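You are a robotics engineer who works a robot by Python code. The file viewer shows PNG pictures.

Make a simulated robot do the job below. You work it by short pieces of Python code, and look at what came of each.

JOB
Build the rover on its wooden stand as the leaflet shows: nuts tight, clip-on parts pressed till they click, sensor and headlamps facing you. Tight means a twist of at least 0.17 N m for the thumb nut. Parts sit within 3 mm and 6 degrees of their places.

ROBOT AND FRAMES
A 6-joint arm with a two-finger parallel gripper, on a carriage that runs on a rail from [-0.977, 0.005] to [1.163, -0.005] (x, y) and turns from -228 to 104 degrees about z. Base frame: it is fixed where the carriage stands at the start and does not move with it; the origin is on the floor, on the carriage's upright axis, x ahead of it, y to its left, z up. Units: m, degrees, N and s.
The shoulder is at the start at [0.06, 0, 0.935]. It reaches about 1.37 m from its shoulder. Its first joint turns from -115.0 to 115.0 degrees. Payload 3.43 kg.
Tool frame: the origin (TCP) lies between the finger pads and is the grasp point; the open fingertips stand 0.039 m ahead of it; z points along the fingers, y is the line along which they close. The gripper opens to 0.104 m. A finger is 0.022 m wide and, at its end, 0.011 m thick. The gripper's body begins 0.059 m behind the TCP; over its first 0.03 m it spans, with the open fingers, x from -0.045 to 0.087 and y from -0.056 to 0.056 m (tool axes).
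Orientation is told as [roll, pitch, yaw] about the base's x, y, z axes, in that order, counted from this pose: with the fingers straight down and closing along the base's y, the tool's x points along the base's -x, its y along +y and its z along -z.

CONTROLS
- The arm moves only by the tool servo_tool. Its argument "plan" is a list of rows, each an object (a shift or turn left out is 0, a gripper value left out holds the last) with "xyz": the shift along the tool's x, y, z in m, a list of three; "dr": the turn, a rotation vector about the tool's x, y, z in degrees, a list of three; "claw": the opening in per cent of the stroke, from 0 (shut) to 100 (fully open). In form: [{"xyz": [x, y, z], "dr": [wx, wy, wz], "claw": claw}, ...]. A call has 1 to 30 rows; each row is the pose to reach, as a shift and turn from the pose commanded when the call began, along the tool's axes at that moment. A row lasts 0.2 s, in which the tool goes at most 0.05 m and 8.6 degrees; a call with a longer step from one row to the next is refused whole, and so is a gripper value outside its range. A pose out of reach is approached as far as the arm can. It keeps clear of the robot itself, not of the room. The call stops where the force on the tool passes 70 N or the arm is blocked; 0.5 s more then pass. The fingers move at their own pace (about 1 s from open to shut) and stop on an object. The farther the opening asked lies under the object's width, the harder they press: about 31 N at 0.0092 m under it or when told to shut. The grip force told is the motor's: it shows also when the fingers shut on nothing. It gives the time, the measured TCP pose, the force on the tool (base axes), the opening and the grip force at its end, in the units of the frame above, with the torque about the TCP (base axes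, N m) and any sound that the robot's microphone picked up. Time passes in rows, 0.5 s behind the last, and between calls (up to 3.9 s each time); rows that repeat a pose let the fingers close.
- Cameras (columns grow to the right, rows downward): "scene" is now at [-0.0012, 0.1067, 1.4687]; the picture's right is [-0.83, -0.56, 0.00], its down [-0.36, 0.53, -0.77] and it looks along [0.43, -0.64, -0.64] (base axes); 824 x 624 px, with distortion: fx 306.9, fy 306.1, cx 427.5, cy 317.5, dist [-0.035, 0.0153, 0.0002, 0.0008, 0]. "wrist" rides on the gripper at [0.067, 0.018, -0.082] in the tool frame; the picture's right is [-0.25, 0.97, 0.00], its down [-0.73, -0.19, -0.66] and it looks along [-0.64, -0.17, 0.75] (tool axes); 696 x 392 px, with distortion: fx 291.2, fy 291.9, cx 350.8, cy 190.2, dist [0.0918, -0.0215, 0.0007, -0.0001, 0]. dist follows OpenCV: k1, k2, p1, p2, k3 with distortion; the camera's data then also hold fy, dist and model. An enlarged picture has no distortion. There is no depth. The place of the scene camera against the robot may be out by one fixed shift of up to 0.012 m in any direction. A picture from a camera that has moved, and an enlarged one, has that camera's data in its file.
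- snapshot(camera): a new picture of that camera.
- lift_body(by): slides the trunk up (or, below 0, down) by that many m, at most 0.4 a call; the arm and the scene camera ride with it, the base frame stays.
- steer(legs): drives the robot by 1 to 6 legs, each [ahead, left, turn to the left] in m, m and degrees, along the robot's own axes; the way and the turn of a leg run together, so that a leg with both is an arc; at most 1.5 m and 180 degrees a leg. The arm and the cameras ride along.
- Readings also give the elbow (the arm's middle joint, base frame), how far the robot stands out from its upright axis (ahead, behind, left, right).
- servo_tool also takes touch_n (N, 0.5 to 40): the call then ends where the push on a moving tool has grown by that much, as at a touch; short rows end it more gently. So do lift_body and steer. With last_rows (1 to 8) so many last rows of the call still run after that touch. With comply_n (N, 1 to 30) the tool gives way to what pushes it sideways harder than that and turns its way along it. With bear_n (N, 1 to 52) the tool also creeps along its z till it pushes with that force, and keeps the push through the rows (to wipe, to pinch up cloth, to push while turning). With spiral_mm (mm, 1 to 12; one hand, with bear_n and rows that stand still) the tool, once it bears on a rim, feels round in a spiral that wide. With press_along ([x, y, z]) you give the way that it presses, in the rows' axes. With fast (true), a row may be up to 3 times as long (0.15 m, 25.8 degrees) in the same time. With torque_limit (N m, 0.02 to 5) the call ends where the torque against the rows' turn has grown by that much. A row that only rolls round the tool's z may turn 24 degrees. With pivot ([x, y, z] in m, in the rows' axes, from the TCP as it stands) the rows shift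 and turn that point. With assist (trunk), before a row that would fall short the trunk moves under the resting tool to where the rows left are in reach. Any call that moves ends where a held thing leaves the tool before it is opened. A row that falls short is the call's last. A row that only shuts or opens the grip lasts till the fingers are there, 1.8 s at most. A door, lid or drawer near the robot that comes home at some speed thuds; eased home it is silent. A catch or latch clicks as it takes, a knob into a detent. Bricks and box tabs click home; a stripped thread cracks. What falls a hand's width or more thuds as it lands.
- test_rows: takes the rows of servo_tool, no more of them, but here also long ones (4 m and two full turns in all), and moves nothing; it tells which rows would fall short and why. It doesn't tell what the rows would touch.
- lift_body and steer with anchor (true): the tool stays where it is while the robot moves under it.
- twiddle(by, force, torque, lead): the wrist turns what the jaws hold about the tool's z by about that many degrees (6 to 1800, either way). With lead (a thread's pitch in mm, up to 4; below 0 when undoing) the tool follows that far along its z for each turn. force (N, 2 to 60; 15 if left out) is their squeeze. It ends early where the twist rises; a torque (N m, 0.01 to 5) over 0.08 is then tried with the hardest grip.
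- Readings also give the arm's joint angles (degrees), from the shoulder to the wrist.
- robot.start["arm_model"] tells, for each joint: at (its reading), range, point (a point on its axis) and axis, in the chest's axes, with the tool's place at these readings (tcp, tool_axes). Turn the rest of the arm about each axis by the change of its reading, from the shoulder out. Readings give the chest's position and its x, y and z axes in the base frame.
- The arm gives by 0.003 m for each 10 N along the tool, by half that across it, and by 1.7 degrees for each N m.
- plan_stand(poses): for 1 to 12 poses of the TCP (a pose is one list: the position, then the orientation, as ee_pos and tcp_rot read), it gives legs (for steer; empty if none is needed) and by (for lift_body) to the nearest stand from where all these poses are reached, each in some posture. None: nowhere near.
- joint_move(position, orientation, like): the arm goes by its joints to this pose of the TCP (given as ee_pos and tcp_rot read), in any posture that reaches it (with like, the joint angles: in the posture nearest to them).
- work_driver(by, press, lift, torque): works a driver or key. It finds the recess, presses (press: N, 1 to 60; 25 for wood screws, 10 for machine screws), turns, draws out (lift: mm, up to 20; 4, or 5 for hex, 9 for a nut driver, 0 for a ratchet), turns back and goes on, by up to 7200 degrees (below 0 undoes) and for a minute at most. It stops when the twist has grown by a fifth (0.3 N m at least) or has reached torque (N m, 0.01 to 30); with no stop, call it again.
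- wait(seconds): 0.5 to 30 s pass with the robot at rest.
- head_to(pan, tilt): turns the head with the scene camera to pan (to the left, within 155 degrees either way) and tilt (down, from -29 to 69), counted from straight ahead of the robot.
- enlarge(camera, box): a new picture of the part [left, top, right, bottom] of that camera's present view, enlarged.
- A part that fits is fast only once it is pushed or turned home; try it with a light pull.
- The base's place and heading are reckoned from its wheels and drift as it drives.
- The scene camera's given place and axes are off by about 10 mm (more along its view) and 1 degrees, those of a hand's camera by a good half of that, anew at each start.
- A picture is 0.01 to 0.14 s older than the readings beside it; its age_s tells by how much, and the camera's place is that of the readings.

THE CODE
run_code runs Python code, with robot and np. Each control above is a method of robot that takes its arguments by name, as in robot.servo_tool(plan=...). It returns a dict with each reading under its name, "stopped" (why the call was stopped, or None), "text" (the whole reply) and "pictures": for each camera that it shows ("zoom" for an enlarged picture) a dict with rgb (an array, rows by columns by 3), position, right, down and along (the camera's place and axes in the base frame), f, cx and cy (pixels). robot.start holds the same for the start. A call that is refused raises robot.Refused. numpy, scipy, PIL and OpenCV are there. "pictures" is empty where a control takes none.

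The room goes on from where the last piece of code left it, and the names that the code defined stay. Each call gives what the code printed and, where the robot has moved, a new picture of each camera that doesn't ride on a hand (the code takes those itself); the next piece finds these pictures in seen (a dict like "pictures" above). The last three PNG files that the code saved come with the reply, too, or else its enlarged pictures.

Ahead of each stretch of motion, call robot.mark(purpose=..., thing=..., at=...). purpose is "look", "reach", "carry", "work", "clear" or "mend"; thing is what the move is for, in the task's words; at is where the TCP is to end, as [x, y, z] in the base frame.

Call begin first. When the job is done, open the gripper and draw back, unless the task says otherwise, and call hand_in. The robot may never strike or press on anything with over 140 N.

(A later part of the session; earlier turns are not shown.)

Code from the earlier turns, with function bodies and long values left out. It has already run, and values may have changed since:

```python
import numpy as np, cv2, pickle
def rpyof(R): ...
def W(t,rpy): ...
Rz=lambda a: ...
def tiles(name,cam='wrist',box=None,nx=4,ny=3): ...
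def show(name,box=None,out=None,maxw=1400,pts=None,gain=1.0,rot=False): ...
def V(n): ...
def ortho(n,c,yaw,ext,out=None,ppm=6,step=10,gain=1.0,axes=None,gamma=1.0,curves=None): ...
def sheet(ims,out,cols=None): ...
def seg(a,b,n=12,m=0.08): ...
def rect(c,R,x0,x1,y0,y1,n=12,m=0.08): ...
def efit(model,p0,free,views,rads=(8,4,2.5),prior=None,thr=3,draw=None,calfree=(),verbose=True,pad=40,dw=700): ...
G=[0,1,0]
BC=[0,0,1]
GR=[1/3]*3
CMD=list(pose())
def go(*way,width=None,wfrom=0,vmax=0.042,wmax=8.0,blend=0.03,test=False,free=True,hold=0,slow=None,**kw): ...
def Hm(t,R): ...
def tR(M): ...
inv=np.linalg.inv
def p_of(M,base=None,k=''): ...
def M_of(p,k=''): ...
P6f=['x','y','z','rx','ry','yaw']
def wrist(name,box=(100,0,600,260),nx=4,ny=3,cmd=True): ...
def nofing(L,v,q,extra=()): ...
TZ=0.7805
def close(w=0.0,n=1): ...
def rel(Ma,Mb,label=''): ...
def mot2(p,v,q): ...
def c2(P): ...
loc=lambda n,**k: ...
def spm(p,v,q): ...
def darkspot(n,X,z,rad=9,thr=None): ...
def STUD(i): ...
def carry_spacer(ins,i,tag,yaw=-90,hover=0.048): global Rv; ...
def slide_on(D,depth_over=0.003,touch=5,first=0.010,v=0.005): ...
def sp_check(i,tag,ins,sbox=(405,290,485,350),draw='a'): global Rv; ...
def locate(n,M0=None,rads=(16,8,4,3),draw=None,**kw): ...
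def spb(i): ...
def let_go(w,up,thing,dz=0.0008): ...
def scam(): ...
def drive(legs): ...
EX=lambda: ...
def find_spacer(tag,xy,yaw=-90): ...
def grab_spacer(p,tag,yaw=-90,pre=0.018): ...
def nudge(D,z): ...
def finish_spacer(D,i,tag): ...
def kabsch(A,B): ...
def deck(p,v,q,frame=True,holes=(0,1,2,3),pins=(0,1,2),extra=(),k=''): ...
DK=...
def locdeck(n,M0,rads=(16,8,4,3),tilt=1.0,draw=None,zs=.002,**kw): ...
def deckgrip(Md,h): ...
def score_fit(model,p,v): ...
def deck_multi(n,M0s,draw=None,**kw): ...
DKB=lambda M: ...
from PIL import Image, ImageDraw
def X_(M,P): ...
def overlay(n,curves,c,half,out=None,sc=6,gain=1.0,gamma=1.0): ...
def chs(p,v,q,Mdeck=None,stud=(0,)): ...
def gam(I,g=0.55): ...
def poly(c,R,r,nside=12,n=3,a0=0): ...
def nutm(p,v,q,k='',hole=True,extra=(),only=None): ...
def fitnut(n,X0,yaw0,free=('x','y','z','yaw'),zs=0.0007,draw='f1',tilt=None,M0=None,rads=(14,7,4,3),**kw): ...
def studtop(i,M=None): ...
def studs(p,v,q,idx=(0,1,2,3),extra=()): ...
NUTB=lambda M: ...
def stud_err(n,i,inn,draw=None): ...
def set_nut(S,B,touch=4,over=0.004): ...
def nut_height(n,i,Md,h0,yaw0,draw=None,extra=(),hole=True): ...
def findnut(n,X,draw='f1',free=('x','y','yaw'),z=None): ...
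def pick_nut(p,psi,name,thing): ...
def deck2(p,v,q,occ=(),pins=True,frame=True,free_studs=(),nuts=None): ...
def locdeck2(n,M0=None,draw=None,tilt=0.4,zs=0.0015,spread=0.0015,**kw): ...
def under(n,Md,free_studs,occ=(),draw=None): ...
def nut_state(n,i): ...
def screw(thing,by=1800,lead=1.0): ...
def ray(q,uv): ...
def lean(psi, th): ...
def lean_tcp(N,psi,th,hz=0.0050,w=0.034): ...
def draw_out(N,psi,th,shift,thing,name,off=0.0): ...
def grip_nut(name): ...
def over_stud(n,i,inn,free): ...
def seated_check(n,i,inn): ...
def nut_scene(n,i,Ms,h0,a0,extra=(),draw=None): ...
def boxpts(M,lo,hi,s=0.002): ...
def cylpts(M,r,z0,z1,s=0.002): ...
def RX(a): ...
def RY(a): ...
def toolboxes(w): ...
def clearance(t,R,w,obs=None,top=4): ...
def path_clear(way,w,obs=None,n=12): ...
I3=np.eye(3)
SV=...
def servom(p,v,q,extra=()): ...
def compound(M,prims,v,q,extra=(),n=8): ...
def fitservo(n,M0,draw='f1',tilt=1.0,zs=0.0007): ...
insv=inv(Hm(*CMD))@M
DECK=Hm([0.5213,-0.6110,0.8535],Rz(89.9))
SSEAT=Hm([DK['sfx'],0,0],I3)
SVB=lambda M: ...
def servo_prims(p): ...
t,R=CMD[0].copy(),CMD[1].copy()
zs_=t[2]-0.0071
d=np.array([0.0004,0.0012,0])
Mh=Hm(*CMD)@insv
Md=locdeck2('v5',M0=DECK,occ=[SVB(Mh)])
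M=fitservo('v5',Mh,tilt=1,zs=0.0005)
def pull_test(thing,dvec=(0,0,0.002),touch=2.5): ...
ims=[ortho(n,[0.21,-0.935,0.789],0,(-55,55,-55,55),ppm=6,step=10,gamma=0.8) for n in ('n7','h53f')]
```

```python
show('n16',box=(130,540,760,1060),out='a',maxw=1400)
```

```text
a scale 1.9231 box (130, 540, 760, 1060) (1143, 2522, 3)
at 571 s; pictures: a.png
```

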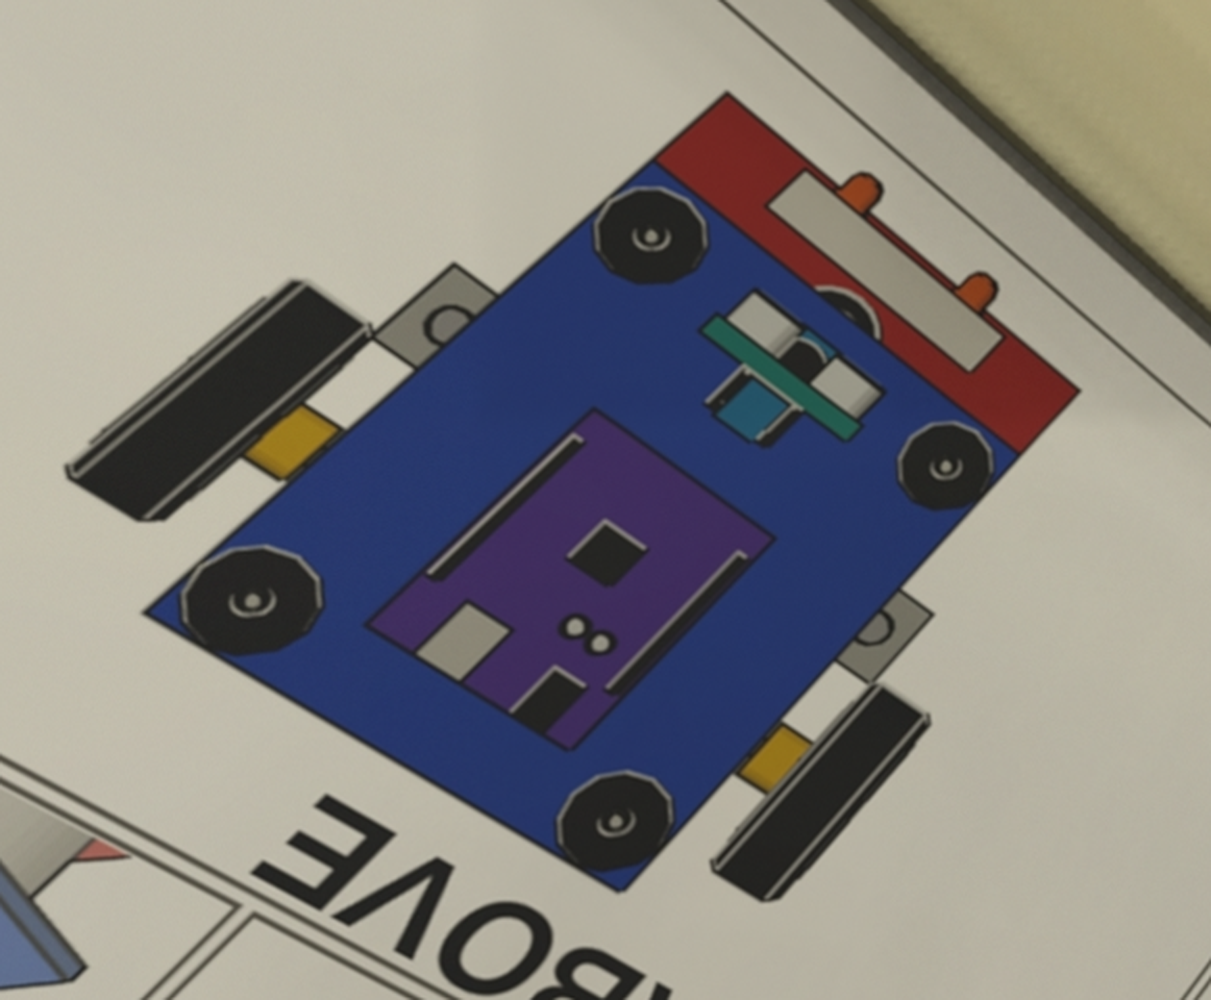

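```python
import cv2
f=lambda u,v:(130+(u+0.5)/1.9231-0.5,540+(v+0.5)/1.9231-0.5)
# picture: front is to the upper right; seen from above, rover-left (+y) is at upper left
src=np.array([f(655,161),f(1018,454),f(622,891),f(144,612),f(727,94),f(1079,391)],np.float32)
dst=np.array([[59.7,59.6],[59.7,-59.6],[-84.6,-59.6],[-84.6,59.6],[84.65,59.6],[84.65,-59.6]],np.float32)
H,_=cv2.findHomography(src,dst)
g=lambda u,v:cv2.perspectiveTransform(np.array([[f(u,v)]],np.float32),H)[0,0].round(1)
for nm,uv in dict(n0=(651,236),n1=(945,466),n2=(252,600),n3=(616,821),b0=(594,408),b1=(775,539),b2=(570,750),b3=(365,625),s0=(699,330),s1=(717,315),s2=(862,425),s3=(847,441),e0=(756,290),e1=(885,390),w0=(66,467),w1=(300,280),w2=(372,330),w3=(150,520),h0=(343,432),h1=(305,405),h2=(245,455),h3=(283,479)).items(): print(nm,g(*uv))
sc=6; A=np.array([[0,-sc,110*sc],[-sc,0,100*sc],[0,0,1]],float)
im=cv2.warpPerspective(V('n16')['rgb'],A@H,(220*sc,195*sc),flags=cv2.INTER_CUBIC)
I=Image.fromarray(im); d=ImageDraw.Draw(I)
for x in range(-90,101,10):
    for y in range(-100,101,10):
        u,v=(110-y)*sc,(100-x)*sc; d.ellipse((u-1,v-1,u+1,v+1),fill=(0,255,255))
        if x==90: d.text((u,5),str(y),fill=(255,0,0))
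    d.text((3,(100-x)*sc),str(x),fill=(255,0,0))
I.save('o1.png')
```

```text
n0 [44.7 47. ]
n1 [ 44.8 -46.4]
n2 [-71.7  46.8]
n3 [-72.  -46.7]
b0 [ 3.6 26.8]
b1 [  3.5 -27. ]
b2 [-63.9 -26.6]
b3 [-64.1  26.6]
s0 [33.7 23.1]
s1 [39.3 22.7]
s2 [ 39.8 -22.7]
s3 [ 34.2 -22.7]
e0 [50.3 20.6]
e1 [ 50.8 -20.6]
w0 [-68.4  90.9]
w1 [-11.   89.7]
w2 [-10.9  72.3]
w3 [-68.7  72.5]
h0 [-32.5  60.2]
h1 [-32.2  69.6]
h2 [-47.6  69.9]
h3 [-47.5  61.1]
at 571 s; pictures: o1.png
```

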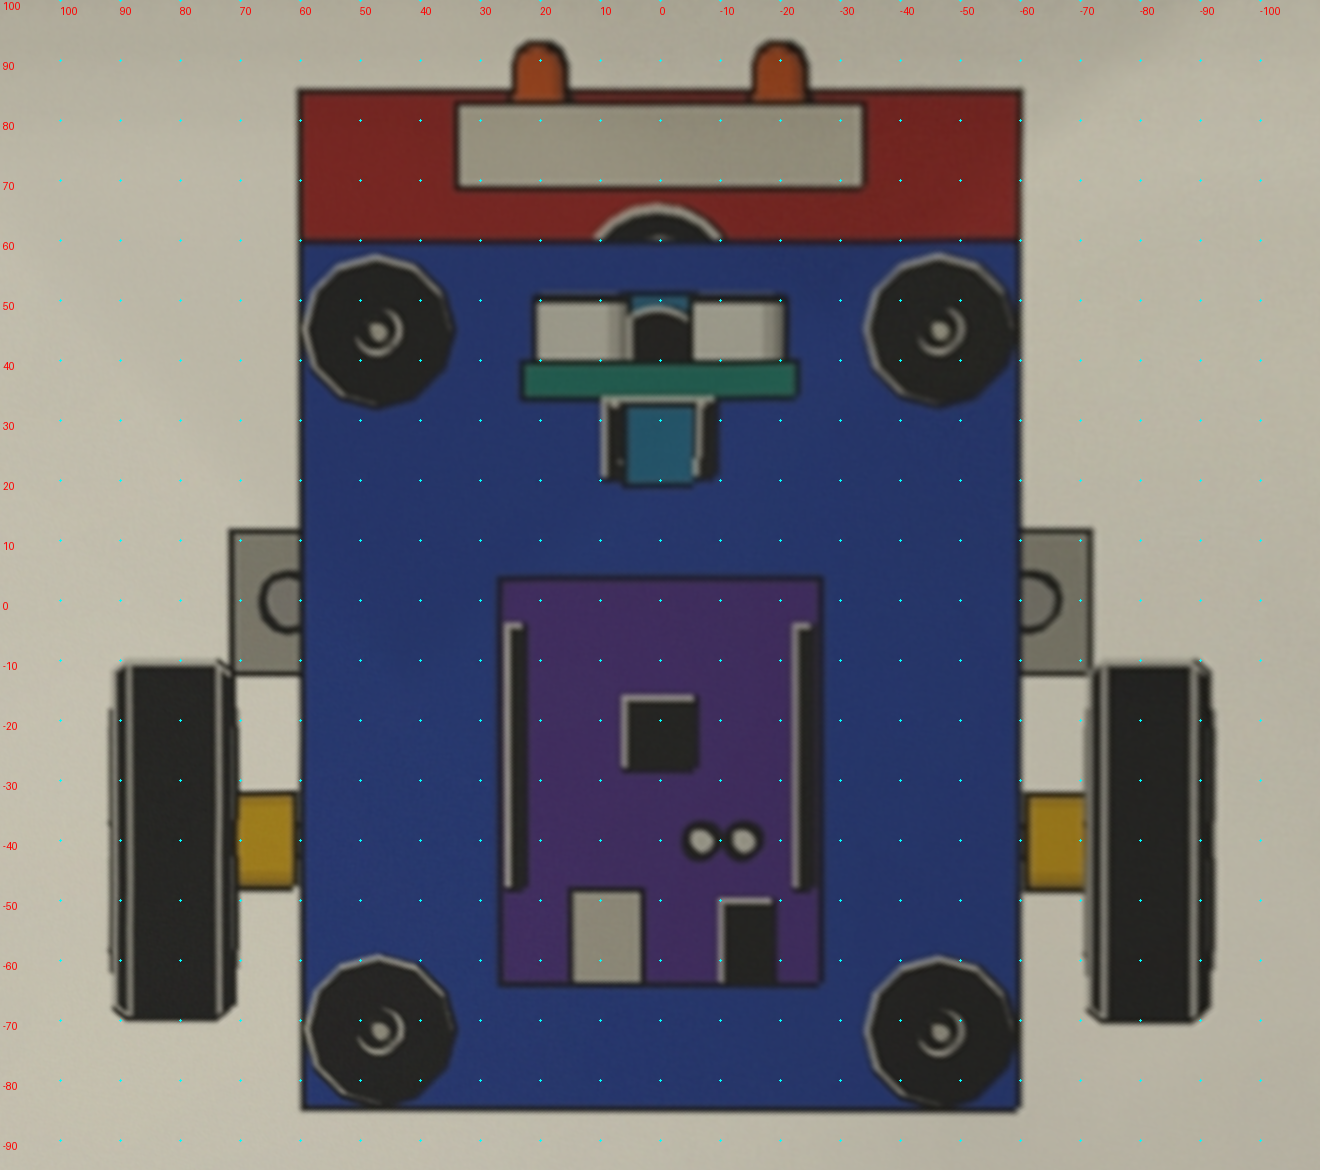

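```python
BD={'a':0.0335,'b':0.0264,'h':0.0088,'hh':0.0084,'h0':-0.0179,'h1':0.0261,'hy0':0.0228,'hy1':0.0255,'jh':0.011}
def board_prims(p):
    h=p['h']
    P=[('b',(-p['a'],-p['b'],0),(p['a'],p['b'],h),BCH,0)]
    for s in (1,-1):
        y=sorted([s*p['hy0'],s*p['hy1']]); P.append(('b',(p['h0'],y[0],h),(p['h1'],y[1],h+p['hh']),GR,1))
    P.append(('b',(-0.0338,0.003,h),(-0.018,0.015,h+p['jh']),None,0)); P.append(('b',(-0.0338,-0.0195,h),(-0.0198,-0.010,h+p['jh']),None,0))
    return P
BCH=[-0.5,-0.5,1]
def boardm(p,v,q,extra=()):
    M=M_of(p); L=compound(M,board_prims(p),v,q,extra,n=14)
    X,T,N=rect(X_(M,[0.0085,0,p['h']+0.001])[0],M[:3,:3],-0.006,0.006,-0.006,0.006,n=4,m=0.2)
    return L
p=p_of(Hm([0.2185,-0.9345,TZ],Rz(187.5)),BD)
p=efit(boardm,p,['x','y','yaw'],['n7'],rads=(14,8,5),verbose=False)
pr={k:(BD[k],0.0007) for k in BD}; pr['z']=(TZ-0.001,0.0005)
p=efit(boardm,p,['x','y','z','yaw']+list(BD),['n7'],rads=(8,5,3),prior=pr,draw='f1',dw=1200)
BDp=p
```

```text
x=0.21778(0.00026)  y=-0.93610(0.00039)  z=0.77926(0.00034)  yaw=-172.20429(0.05270)  a=0.03325(0.00009)  b=0.02616(0.00009)  h=0.00888(0.00008)  hh=0.00814(0.00005)  h0=-0.01760(0.00006)  h1=0.02560(0.00008)  hy0=0.02204(0.00006)  hy1=0.02480(0.00007)  jh=0.01100(0.00049)
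{'n7': (213, 0.21)}
at 571 s; pictures: f1.png
```

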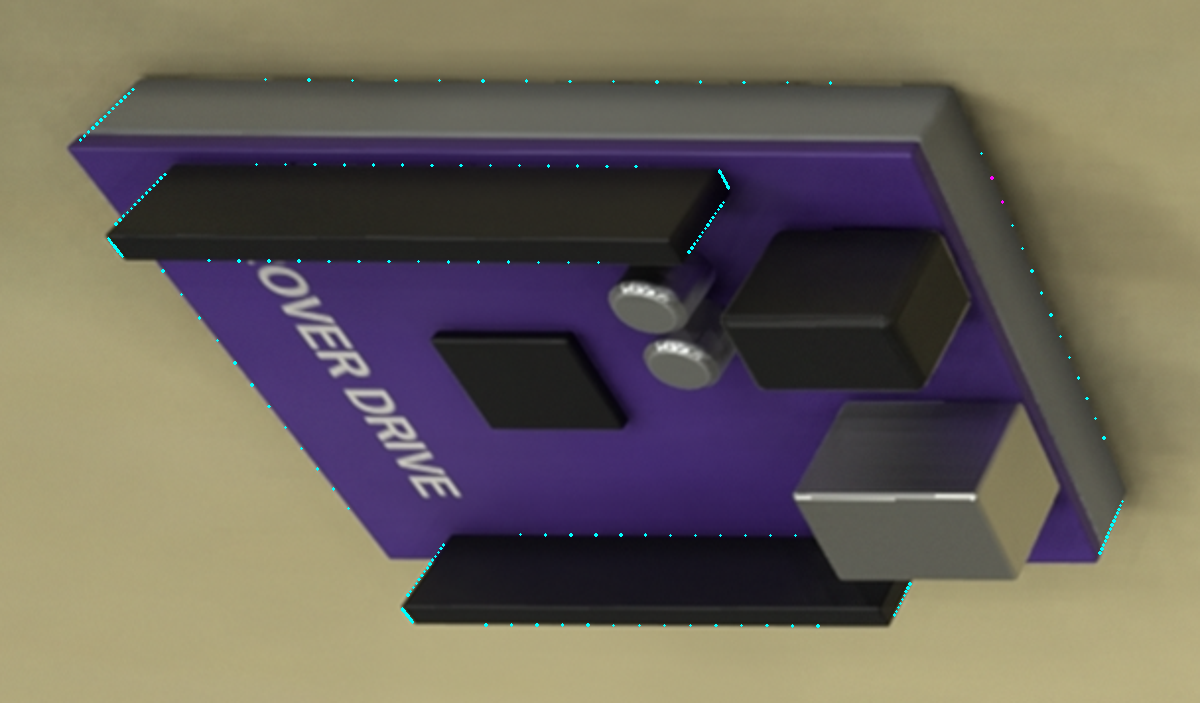

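```python
BD.update({k:BDp[k] for k in BD})
wp=let_go(0.022,0.034,'servo')
robot.mark(purpose='reach',thing='purple board',at=[0.2178,-0.9355,0.8147])
r=go(wp,W([0.38,-0.74,0.925],-45),W([0.228,-0.922,0.885],5),W([0.2178,-0.9355,0.848],7.8),width=0.066,wfrom=4,blend=0.02)
wrist('b1',box=(0,0,696,300),nx=5,ny=3); show('b1',out='a')
p=p_of(Hm([0.2178,-0.9355,TZ],Rz(187.8)),BD)
p=efit(boardm,p,['x','y','yaw'],['b1'],rads=(25,14,8,5),verbose=False)
pr={k:(BD[k],0.0002) for k in BD}; pr['z']=(TZ-0.0005,0.001)
p=efit(boardm,p,['x','y','z','yaw']+list(BD),['b1'],rads=(8,5,3),prior=pr,draw='f1',dw=800)
```

```text
t 571.4 pos [ 0.5213 -0.5743  0.89  ] rpy [  0.01  -0.07 -90.36] F [0.3, 0.3, 0.3] T [-0.01, -0.01, -0.02] w 0.0218 gf 0.1 J [-7.1, 29.9, 0.0, 127.5, 0.0, 22.7, -29.6] stop None ["joints allow a turn about the tool's z of: [200.0, -140.0]"]
t 574.9 pos [ 0.217  -0.9367  0.8495] rpy [0.02 0.24 7.94] F [-0.2, 0.4, -0.6] T [0.01, 0.02, -0.04] w 0.0656 gf 0.1 J [-2.7, 62.6, 0.0, 51.9, -0.2, 65.5, -132.1] stop None ["joints allow a turn about the tool's z of: [300.0, -40.0]"]
   meas-cmd mm [-0.76 -1.18  1.49] deg [-0.01  0.24  0.14]
a scale 0.5551 box (0, 0, 2522, 1143) (1143, 2522, 3)
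x=0.21746(0.00017)  y=-0.93832(0.00003)  z=0.78011(0.00038)  yaw=-172.67247(0.04351)  a=0.03317(0.00011)  b=0.02683(0.00007)  h=0.00880(0.00014)  hh=0.00795(0.00011)  h0=-0.01664(0.00014)  h1=0.02450(0.00011)  hy0=0.02247(0.00006)  hy1=0.02538(0.00007)  jh=0.01100(0.00014)
{'b1': (190, 0.32)}
at 575 s; pictures: scene, a.png, f1.png
```

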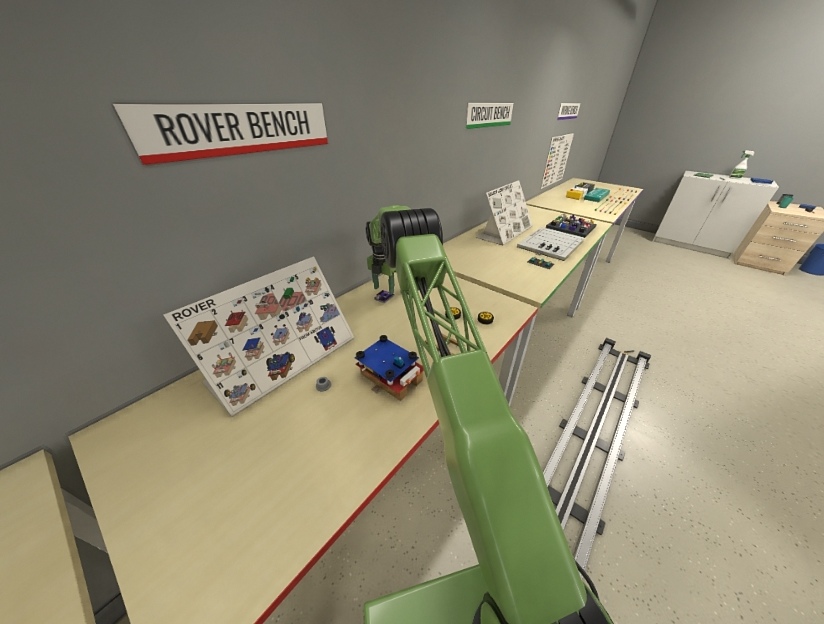

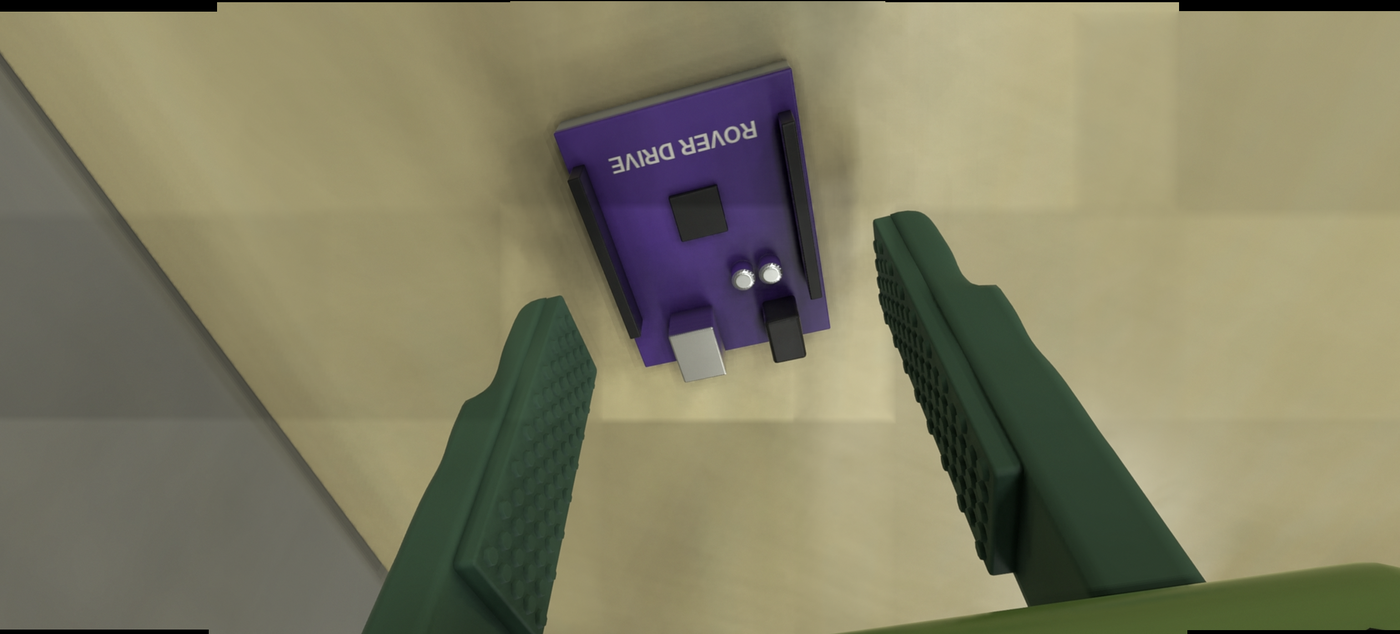

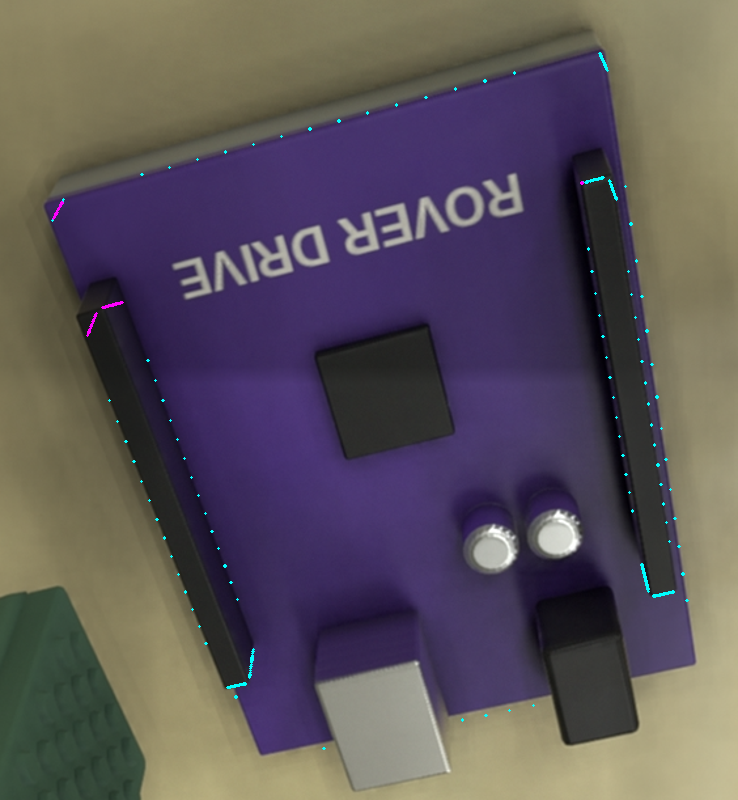

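```python
BD=dict(BDp); BD={k:BD[k] for k in ('a','b','h','hh','h0','h1','hy0','hy1','jh')}; BD.update(cx=0.008,cs=0.006,chh=0.001,pt=0.0014)
def board_prims(p):
    h=p['h']
    P=[('b',(-p['a'],-p['b'],h-p['pt']),(p['a'],p['b'],h),[0,1,0],1)]
    for s in (1,-1):
        y=sorted([s*p['hy0'],s*p['hy1']]); P.append(('b',(p['h0'],y[0],h),(p['h1'],y[1],h+p['hh']),BC,1))
    P.append(('b',(p['cx']-p['cs'],-p['cs'],h),(p['cx']+p['cs'],p['cs'],h+p['chh']),BC,1))
    P.append(('b',(-0.0338,0.003,h),(-0.018,0.015,h+p['jh']),None,0)); P.append(('b',(-0.0338,-0.0195,h),(-0.0198,-0.010,h+p['jh']),None,0))
    return P
def boardm(p,v,q,extra=()):
    M=M_of(p); L=compound(M,board_prims(p),v,q,extra,n=10)
    return [(X,T,ok&(np.abs(T@M[:3,2])<0.5),ch,pol) for X,T,ok,ch,pol in L]
def two(p,v,q):
    pp=dict(p)
    if v=='n7':
        for k in P6f: pp[k]=p['n'+k]
    return boardm(pp,v,q)
p=p_of(Hm([0.2155,-0.9385,TZ-0.0005],Rz(187.5)),BD)
p=efit(boardm,p,['x','y','yaw'],['b1'],rads=(14,8,5),verbose=False)
for k in P6f: p['n'+k]=BDp[k]
pr={k:(BD[k],0.0006) for k in BD}; pr['z']=(TZ-0.0005,0.0007); pr['nz']=(TZ-0.001,0.0007); pr['h']=(0.00888,0.00005)
p=efit(two,p,['x','y','z','yaw','nx','ny','nz','nyaw']+list(BD),['b1','n7'],rads=(8,5,3),prior=pr,draw='f1',dw=800)
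```

```text
x=0.21572(0.00018)  y=-0.93839(0.00003)  z=0.78133(0.00036)  yaw=-172.53943(0.03340)  nx=0.21719(0.00028)  ny=-0.93724(0.00042)  nz=0.77844(0.00034)  nyaw=-172.40679(0.09354)  a=0.03349(0.00009)  b=0.02654(0.00007)  h=0.00888(0.00003)  hh=0.00804(0.00006)  h0=-0.01750(0.00007)  h1=0.02585(0.00008)  hy0=0.02219(0.00006)  hy1=0.02511(0.00007)  jh=0.01100(0.00042)  cx=0.00813(0.00005)  cs=0.00585(0.00003)  chh=0.00106(0.00006)  pt=0.00180(0.00008)
{'b1': (145, 0.16), 'n7': (138, 0.24)}
at 575 s; pictures: f1.png
```

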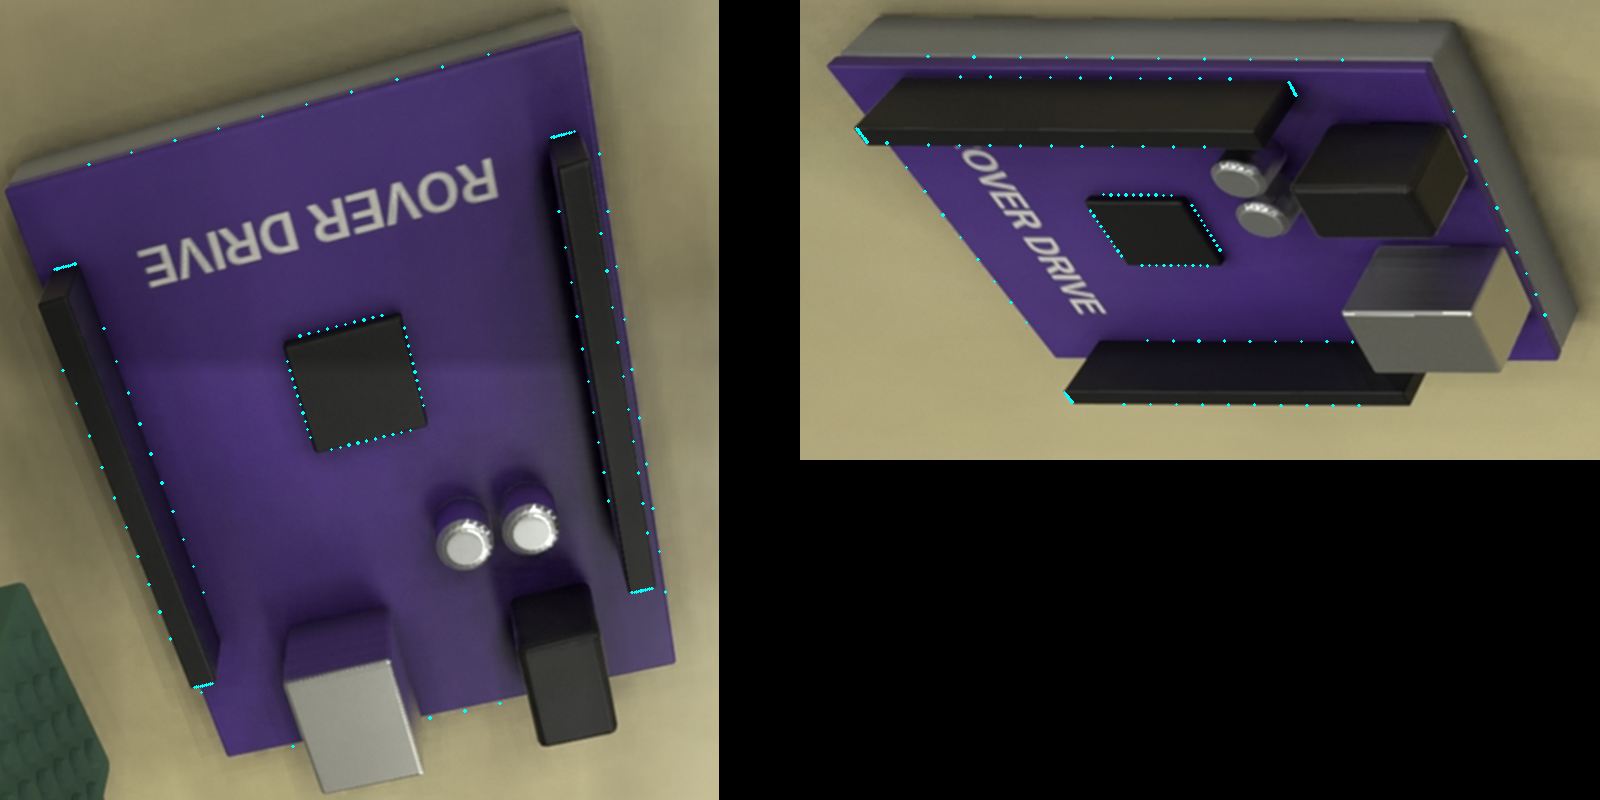

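```python
BD={k:p[k]*1.005 for k in BD}
def fitboard(n,M0,draw='f1',tilt=0.7,zs=0.001,extra=()):
    p=p_of(M0,BD); m=lambda p,v,q:boardm(p,v,q,extra)
    pr={'x':(p['x'],0.002),'y':(p['y'],0.002),'z':(p['z'],zs),'rx':(p['rx'],tilt),'ry':(p['ry'],tilt),'yaw':(p['yaw'],1.0)}
    p=efit(m,p,['x','y'],[n],rads=(12,8),prior={k:pr[k] for k in 'xy'},verbose=False)
    p=efit(m,p,P6f,[n],rads=(6,4,3),prior=pr,draw=draw,dw=700)
    return M_of(p)
Mb=fitboard('b1',M_of(p),tilt=0.2,draw=None)
X=Mb[:3,3]+[0,0,0.0338]; ps=p_of(Mb)['yaw']+180
robot.mark(purpose='reach',thing='purple board',at=[float(v) for v in X])
go(W(X+[0,0,0.018],ps),W(X,ps),vmax=0.012,blend=0.004,width=0.062)
close(0.0)
wrist('b2',box=(180,0,520,240),nx=3,ny=2)
M=fitboard('b2',Mb); inb=inv(Hm(*CMD))@M; print(inb)
```

```text
x=0.21602(0.00005)  y=-0.93844(0.00002)  z=0.78062(0.00007)  rx=0.07176(0.09258)  ry=-0.14452(0.11229)  yaw=-172.56314(0.04335)
{'b1': (145, 0.14)}
t 576.2 pos [ 0.2161 -0.9388  0.8153] rpy [0.06 0.21 7.32] F [0.3, -1.0, -0.1] T [-0.01, 0.01, 0.01] w 0.0614 gf 0.1 J [-2.7, 64.3, 0.0, 52.1, -0.2, 63.6, -131.6] stop None ["joints allow a turn about the tool's z of: [300.0, -40.0]"]
   meas-cmd mm [ 0.05 -0.31  0.89] deg [ 0.03  0.22 -0.11]
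t 577.2 pos [ 0.2161 -0.9387  0.8153] rpy [-0.03  0.14  7.35] F [-0.4, 0.0, 0.2] T [-0.03, -0.01, 0.02] w 0.0543 gf 30.3 J [-2.7, 64.3, 0.0, 52.1, -0.1, 63.5, -131.7] stop None ['mean force: [-0.2, 0.17, 0.19]', "joints allow a turn about the tool's z of: [300.0, -40.0]"]
x=0.21523(0.00008)  y=-0.93820(0.00003)  z=0.77972(0.00008)  rx=-0.28110(0.12531)  ry=-0.46660(0.15244)  yaw=-172.41756(0.07121)
{'b2': (138, 0.18)}
[[ 1.     -0.0025 -0.0082  0.0008]
 [-0.0025 -1.     -0.0049  0.0003]
 [-0.0081  0.0049 -1.      0.0347]
 [ 0.      0.      0.      1.    ]]
at 577 s; pictures: scene, f1.png
```

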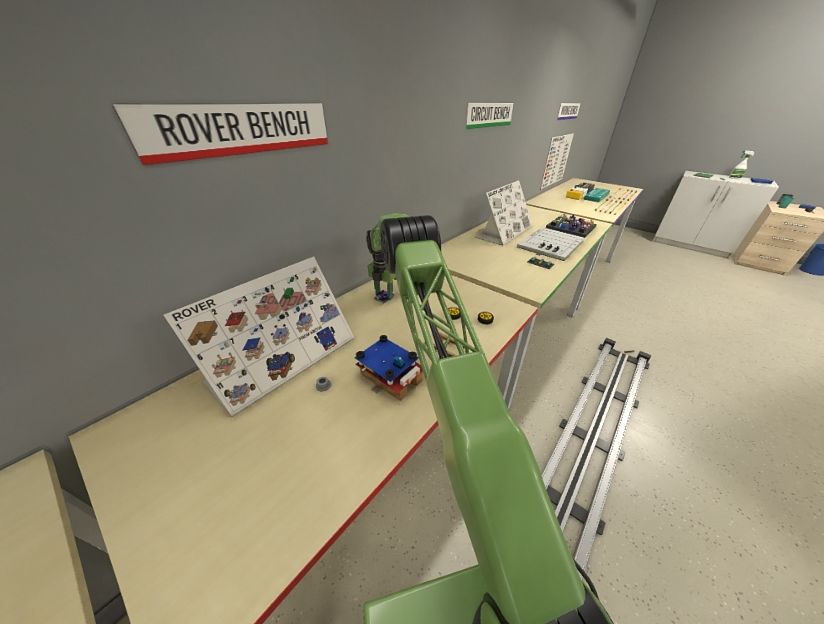

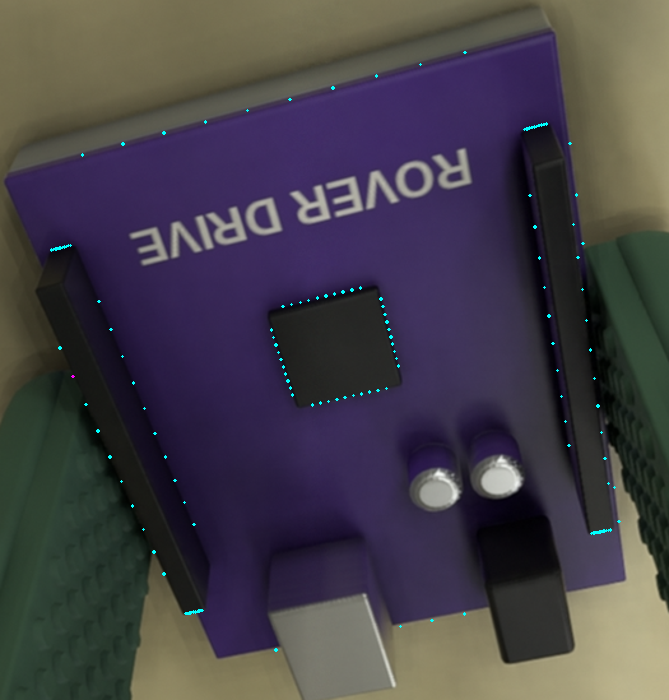

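```python
DECK=Hm([0.5217,-0.6106,0.8534],Rz(89.92)); BSEAT=Hm([-0.0301,0,0],I3)
tp,Rp=tR(DECK@BSEAT@inv(inb)); print(tp,rpyof(Rp))
robot.mark(purpose='carry',thing='purple board',at=[float(v) for v in tp])
r=go(W(CMD[0]+[0.006,0.006,0.05],5),W([0.35,-0.79,0.925],-40),W([0.49,-0.662,0.93],-84),W(tp+[0,0,0.030],Rp),W(tp+[0,0,0.0095],Rp),blend=0.015)
wrist('b3',box=(0,0,696,300),nx=5,ny=3); show('b3',out='a')
tiles('sb3','scene',box=(352,328,428,392),nx=1,ny=1); show('sb3',out='b')
BDB=lambda M:(M,np.array([-0.0345,-0.0275,-0.0005]),np.array([0.0345,0.0275,0.020]))
M=fitboard('b3',Hm(*CMD)@inb,draw=None,zs=0.0005); inb2=inv(Hm(*CMD))@M; rel(inb,inb2,'slip')
Md=locdeck2('b3',M0=DECK,occ=[BDB(M),SVB(DECK@SSEAT)],draw='f1',pins=False)
rel(Md@BSEAT,M,'board vs seat')
```

```text
[ 0.5215 -0.6412  0.8881] [ -0.2799  -0.4673 -90.2233]
t 580.7 pos [ 0.521  -0.6418  0.897 ] rpy [ -0.33  -0.35 -90.58] F [-0.2, -0.4, -0.9] T [-0.01, 0.01, 0.0] w 0.0543 gf 30.4 J [-10.0, 32.0, 0.0, 120.0, -0.2, 27.6, -26.3] stop None ["joints allow a turn about the tool's z of: [200.0, -140.0]"]
   meas-cmd mm [-0.51 -0.61 -0.61] deg [ 0.12  0.05 -0.36]
a scale 0.5551 box (0, 0, 2522, 1143) (1143, 2522, 3)
b scale 1.6949 box (0, 0, 698, 590) (590, 698, 3)
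x=0.52173(0.00004)  y=-0.64056(0.00008)  z=0.86302(0.00009)  rx=-0.09521(0.12575)  ry=-0.49288(0.15039)  yaw=89.93861(0.07043)
{'b3': (139, 0.28)}
slip mm [ 0.14 -0.08  0.12] deg [-0.1  -0.49  0.02]
scores [(35, 74), (35, 74), (35, 74), (35, 74), (35, 74), (35, 74), (35, 74)]
x=0.52088(0.00013)  y=-0.61061(0.00210)  z=0.85412(0.00009)  rx=0.02064(0.27878)  ry=-0.04610(0.09693)  yaw=90.19199(0.04910)
{'b3': (35, 0.05)}
board vs seat mm [ 0.15 -0.75  8.93] deg [-0.12 -0.45 -0.25]
at 581 s; pictures: scene, a.png, b.png, f1.png
```

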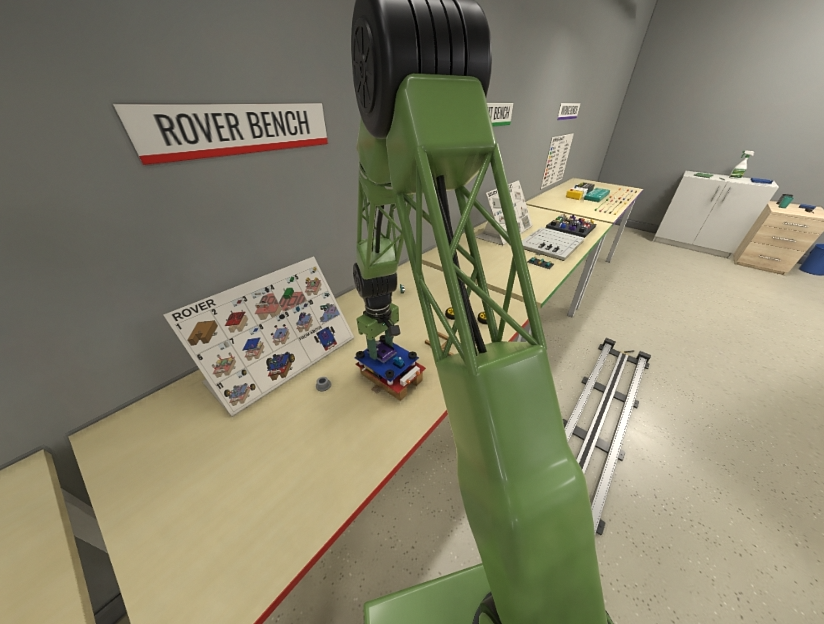

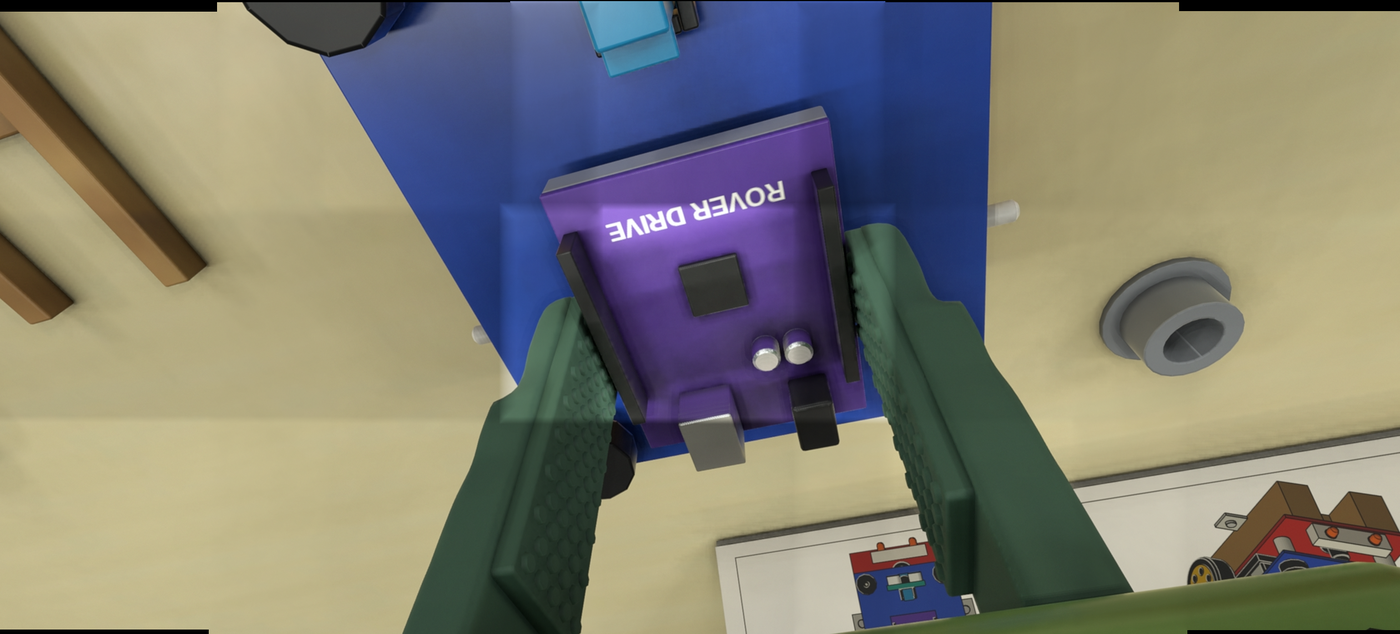

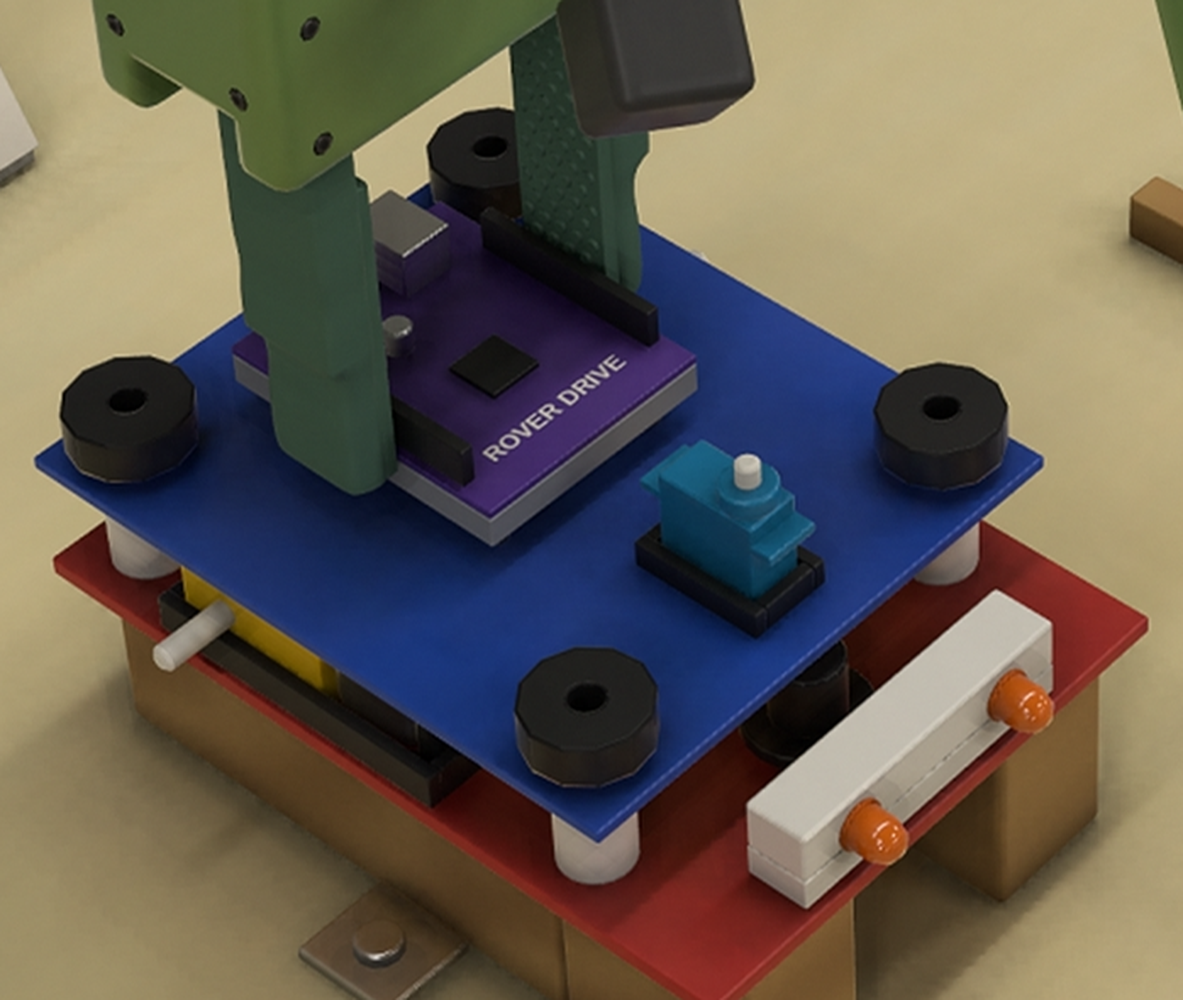

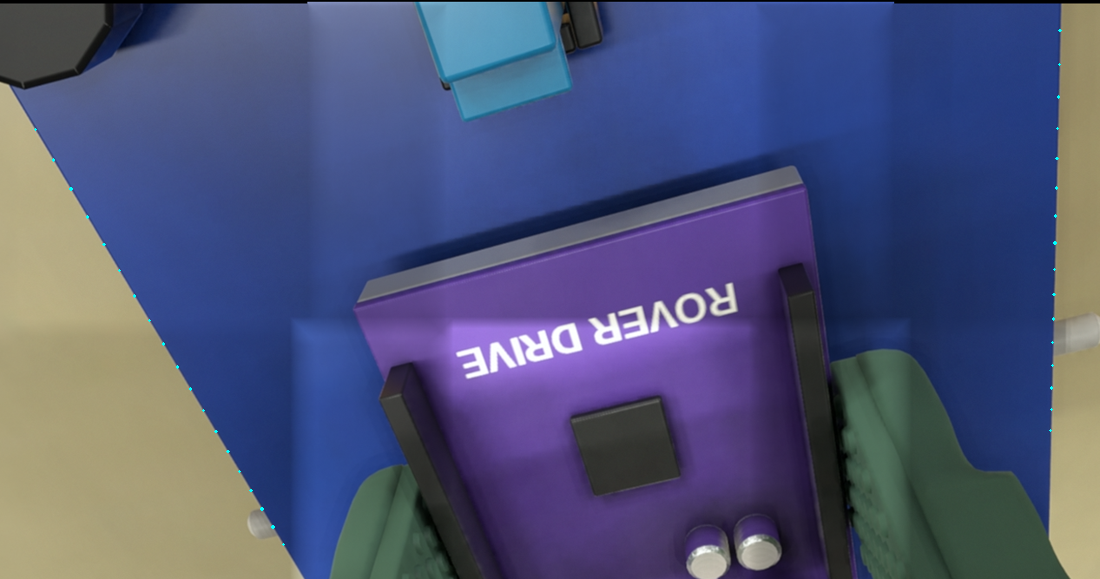

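```python
def BDO(M): return [(M,np.array([-0.034,-0.027,0]),np.array([0.034,0.027,0.009])),(M,np.array([-0.0345,0.002,0.009]),np.array([-0.018,0.016,0.0205])),(M,np.array([-0.0345,-0.0205,0.009]),np.array([-0.019,-0.009,0.0205]))]
SVO=lambda M:[(M,np.array([-0.0116,-0.0062,0]),np.array([0.0116,0.0062,0.027])),(M,np.array([-0.0162,-0.0062,0.015]),np.array([0.0162,0.0062,0.0185]))]
def deck3(p,v,q,occ=()):
    M=M_of(p); L=deck2(p,v,q,occ=occ,pins=False)
    X,T=seg(X_(M,[DK['d0'],-0.033,0])[0],X_(M,[DK['d0'],0.033,0])[0],n=60,m=0)[:2]
    L+=nofing([(X,T,np.ones(len(X),bool),[-0.5,-0.5,1],0)],v,q,extra=list(occ))
    return L
p=p_of(Md); occ=BDO(M)+SVO(Md@SSEAT)
pr={'x':(p['x'],0.002),'y':(p['y'],0.002),'z':(p['z'],0.001),'rx':(0,0.3),'ry':(0,0.3),'yaw':(p['yaw'],0.5)}
p=efit(lambda p,v,q:deck3(p,v,q,occ),p,P6f,['b3'],rads=(12,7,4,3),prior=pr,draw='f1',dw=1000)
Md=M_of(p); rel(Md@BSEAT,M,'board vs seat (wrist)')
Ms=locdeck2('sb3',M0=Hm([0.5199,-0.6100,0.8538],Rz(89.6)),tilt=0.15,zs=0.0002,pins=False,occ=BDO(Hm([0.5199,-0.6100,0.8538],Rz(89.6))@inv(Md)@M)+SVO(Hm([0.5199,-0.6100,0.8538],Rz(89.6))@SSEAT))
T=Ms@inv(Md)@Hm(*CMD); w=0.0543
FB=[(T,np.array([-0.013,s*w/2 if s>0 else -w/2-0.019,-0.06]),np.array([0.013,w/2+0.019 if s>0 else -w/2,0.032])) for s in (1,-1)]
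M0=Ms@inv(Md)@M
p=p_of(M0,BD); p=efit(lambda p,v,q:boardm(p,v,q,FB),p,['x','y','yaw'],['sb3'],rads=(5,3,2.5),prior={'x':(p['x'],0.001),'y':(p['y'],0.001),'yaw':(p['yaw'],0.5)},draw='f2',dw=700)
rel(Ms@BSEAT,M_of(p),'board vs seat (scene)')
```

```text
x=0.52086(0.00004)  y=-0.61056(0.00005)  z=0.85414(0.00004)  rx=-0.03047(0.07752)  ry=-0.04261(0.04147)  yaw=90.19204(0.04581)
{'b3': (75, 0.05)}
board vs seat (wrist) mm [ 0.11 -0.78  8.91] deg [-0.07 -0.45 -0.25]
scores [(132, 146), (132, 146), (132, 146), (132, 146), (132, 146), (132, 146), (132, 146)]
x=0.51993(0.00010)  y=-0.61011(0.00012)  z=0.85372(0.00014)  rx=-0.11771(0.05428)  ry=-0.01851(0.09276)  yaw=89.76941(0.06978)
{'sb3': (139, 0.2)}
x=0.52148(0.00007)  y=-0.63901(0.00005)  yaw=89.59391(0.15045)
{'sb3': (108, 0.24)}
board vs seat (scene) mm [ 1.21 -1.69  8.91] deg [-0.07 -0.45 -0.18]
at 581 s; pictures: f1.png, f2.png
```

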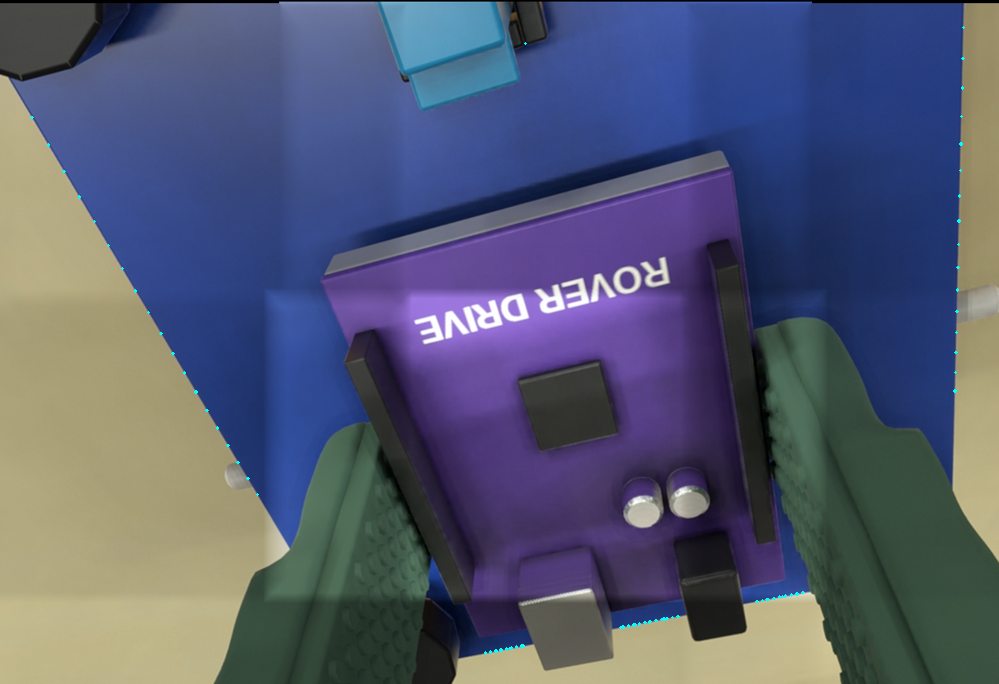

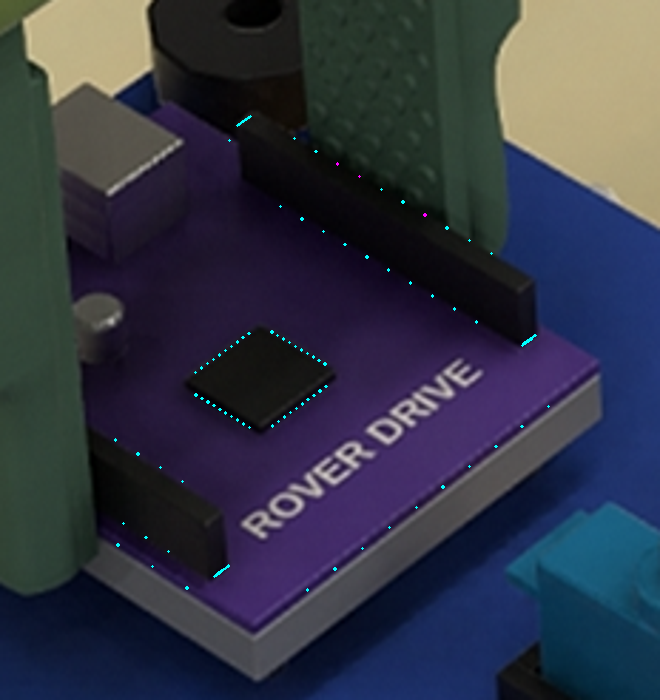

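```python
def joint(p,v,q):
    Mdk=M_of(p,'w' if v=='b3' else 's')
    Mb_=Mdk@BSEAT@M_of(p,'b'); Msv_=Mdk@SSEAT@Hm([p['vx'],p['vy'],p['vz']],Rz(p['vyaw']))
    pb=p_of(Mb_,{k:BD[k]*p['sc'] for k in BD}); psv=p_of(Msv_,{k:SV[k]*p['sv'] for k in SV})
    ex=FB if v!='b3' else []
    L=boardm(pb,v,q,ex)
    L+=deck3(p_of(Mdk),v,q,BDO(Mb_)+SVO(Msv_)+ex)
    F=Msv_; fr=[(Mdk@SSEAT,np.array([-0.0148,-0.0094,0]),np.array([0.0148,0.0094,0.0062]))]
    L+=servom(psv,v,q,extra=fr)
    return L
p={}
for k,Mx in (('w',Md),('s',Ms),('b',inv(Md@BSEAT)@M)):
    for kk,vv in p_of(Mx).items(): p[k+kk]=vv
p.update(sc=1.005,sv=1.005,vx=0,vy=0,vz=0,vyaw=0); p['bz']-=0.0007
free=[k+kk for k in 'wsb' for kk in P6f]+['sc','sv','vx','vy','vz','vyaw']
pr={'sz':(p['sz'],0.0002),'srx':(-0.1,0.1),'sry':(-0.2,0.1),'wrx':(0,0.3),'wry':(0,0.3),'sc':(1.005,0.01),'sv':(1.005,0.01),'vz':(0,0.0005),'vx':(0,0.0005),'vy':(0,0.0005),'vyaw':(0,1)}
SVCH=G
p=efit(joint,p,free,['b3','sb3'],rads=(6,4,3),prior=pr,draw='f1',dw=800)
```

```text
wx=0.52084(0.00004)  wy=-0.61076(0.00006)  wz=0.85417(0.00004)  wrx=-0.08099(0.06950)  wry=-0.19710(0.05043)  wyaw=90.20687(0.04943)  sx=0.51980(0.00010)  sy=-0.60995(0.00011)  sz=0.85354(0.00014)  srx=-0.07440(0.04741)  sry=-0.29745(0.04565)  syaw=89.59267(0.05299)  bx=-0.00073(0.00013)  by=-0.00055(0.00006)  bz=0.00723(0.00015)  brx=0.07149(0.12344)  bry=-0.12421(0.15874)  byaw=-0.29916(0.08023)  sc=1.01378(0.00165)  sv=0.99965(0.00326)  vx=0.00010(0.00010)  vy=-0.00001(0.00010)  vz=0.00016(0.00015)  vyaw=-0.25973(0.35112)
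{'b3': (231, 0.2), 'sb3': (323, 0.25)}
at 581 s; pictures: f1.png
```

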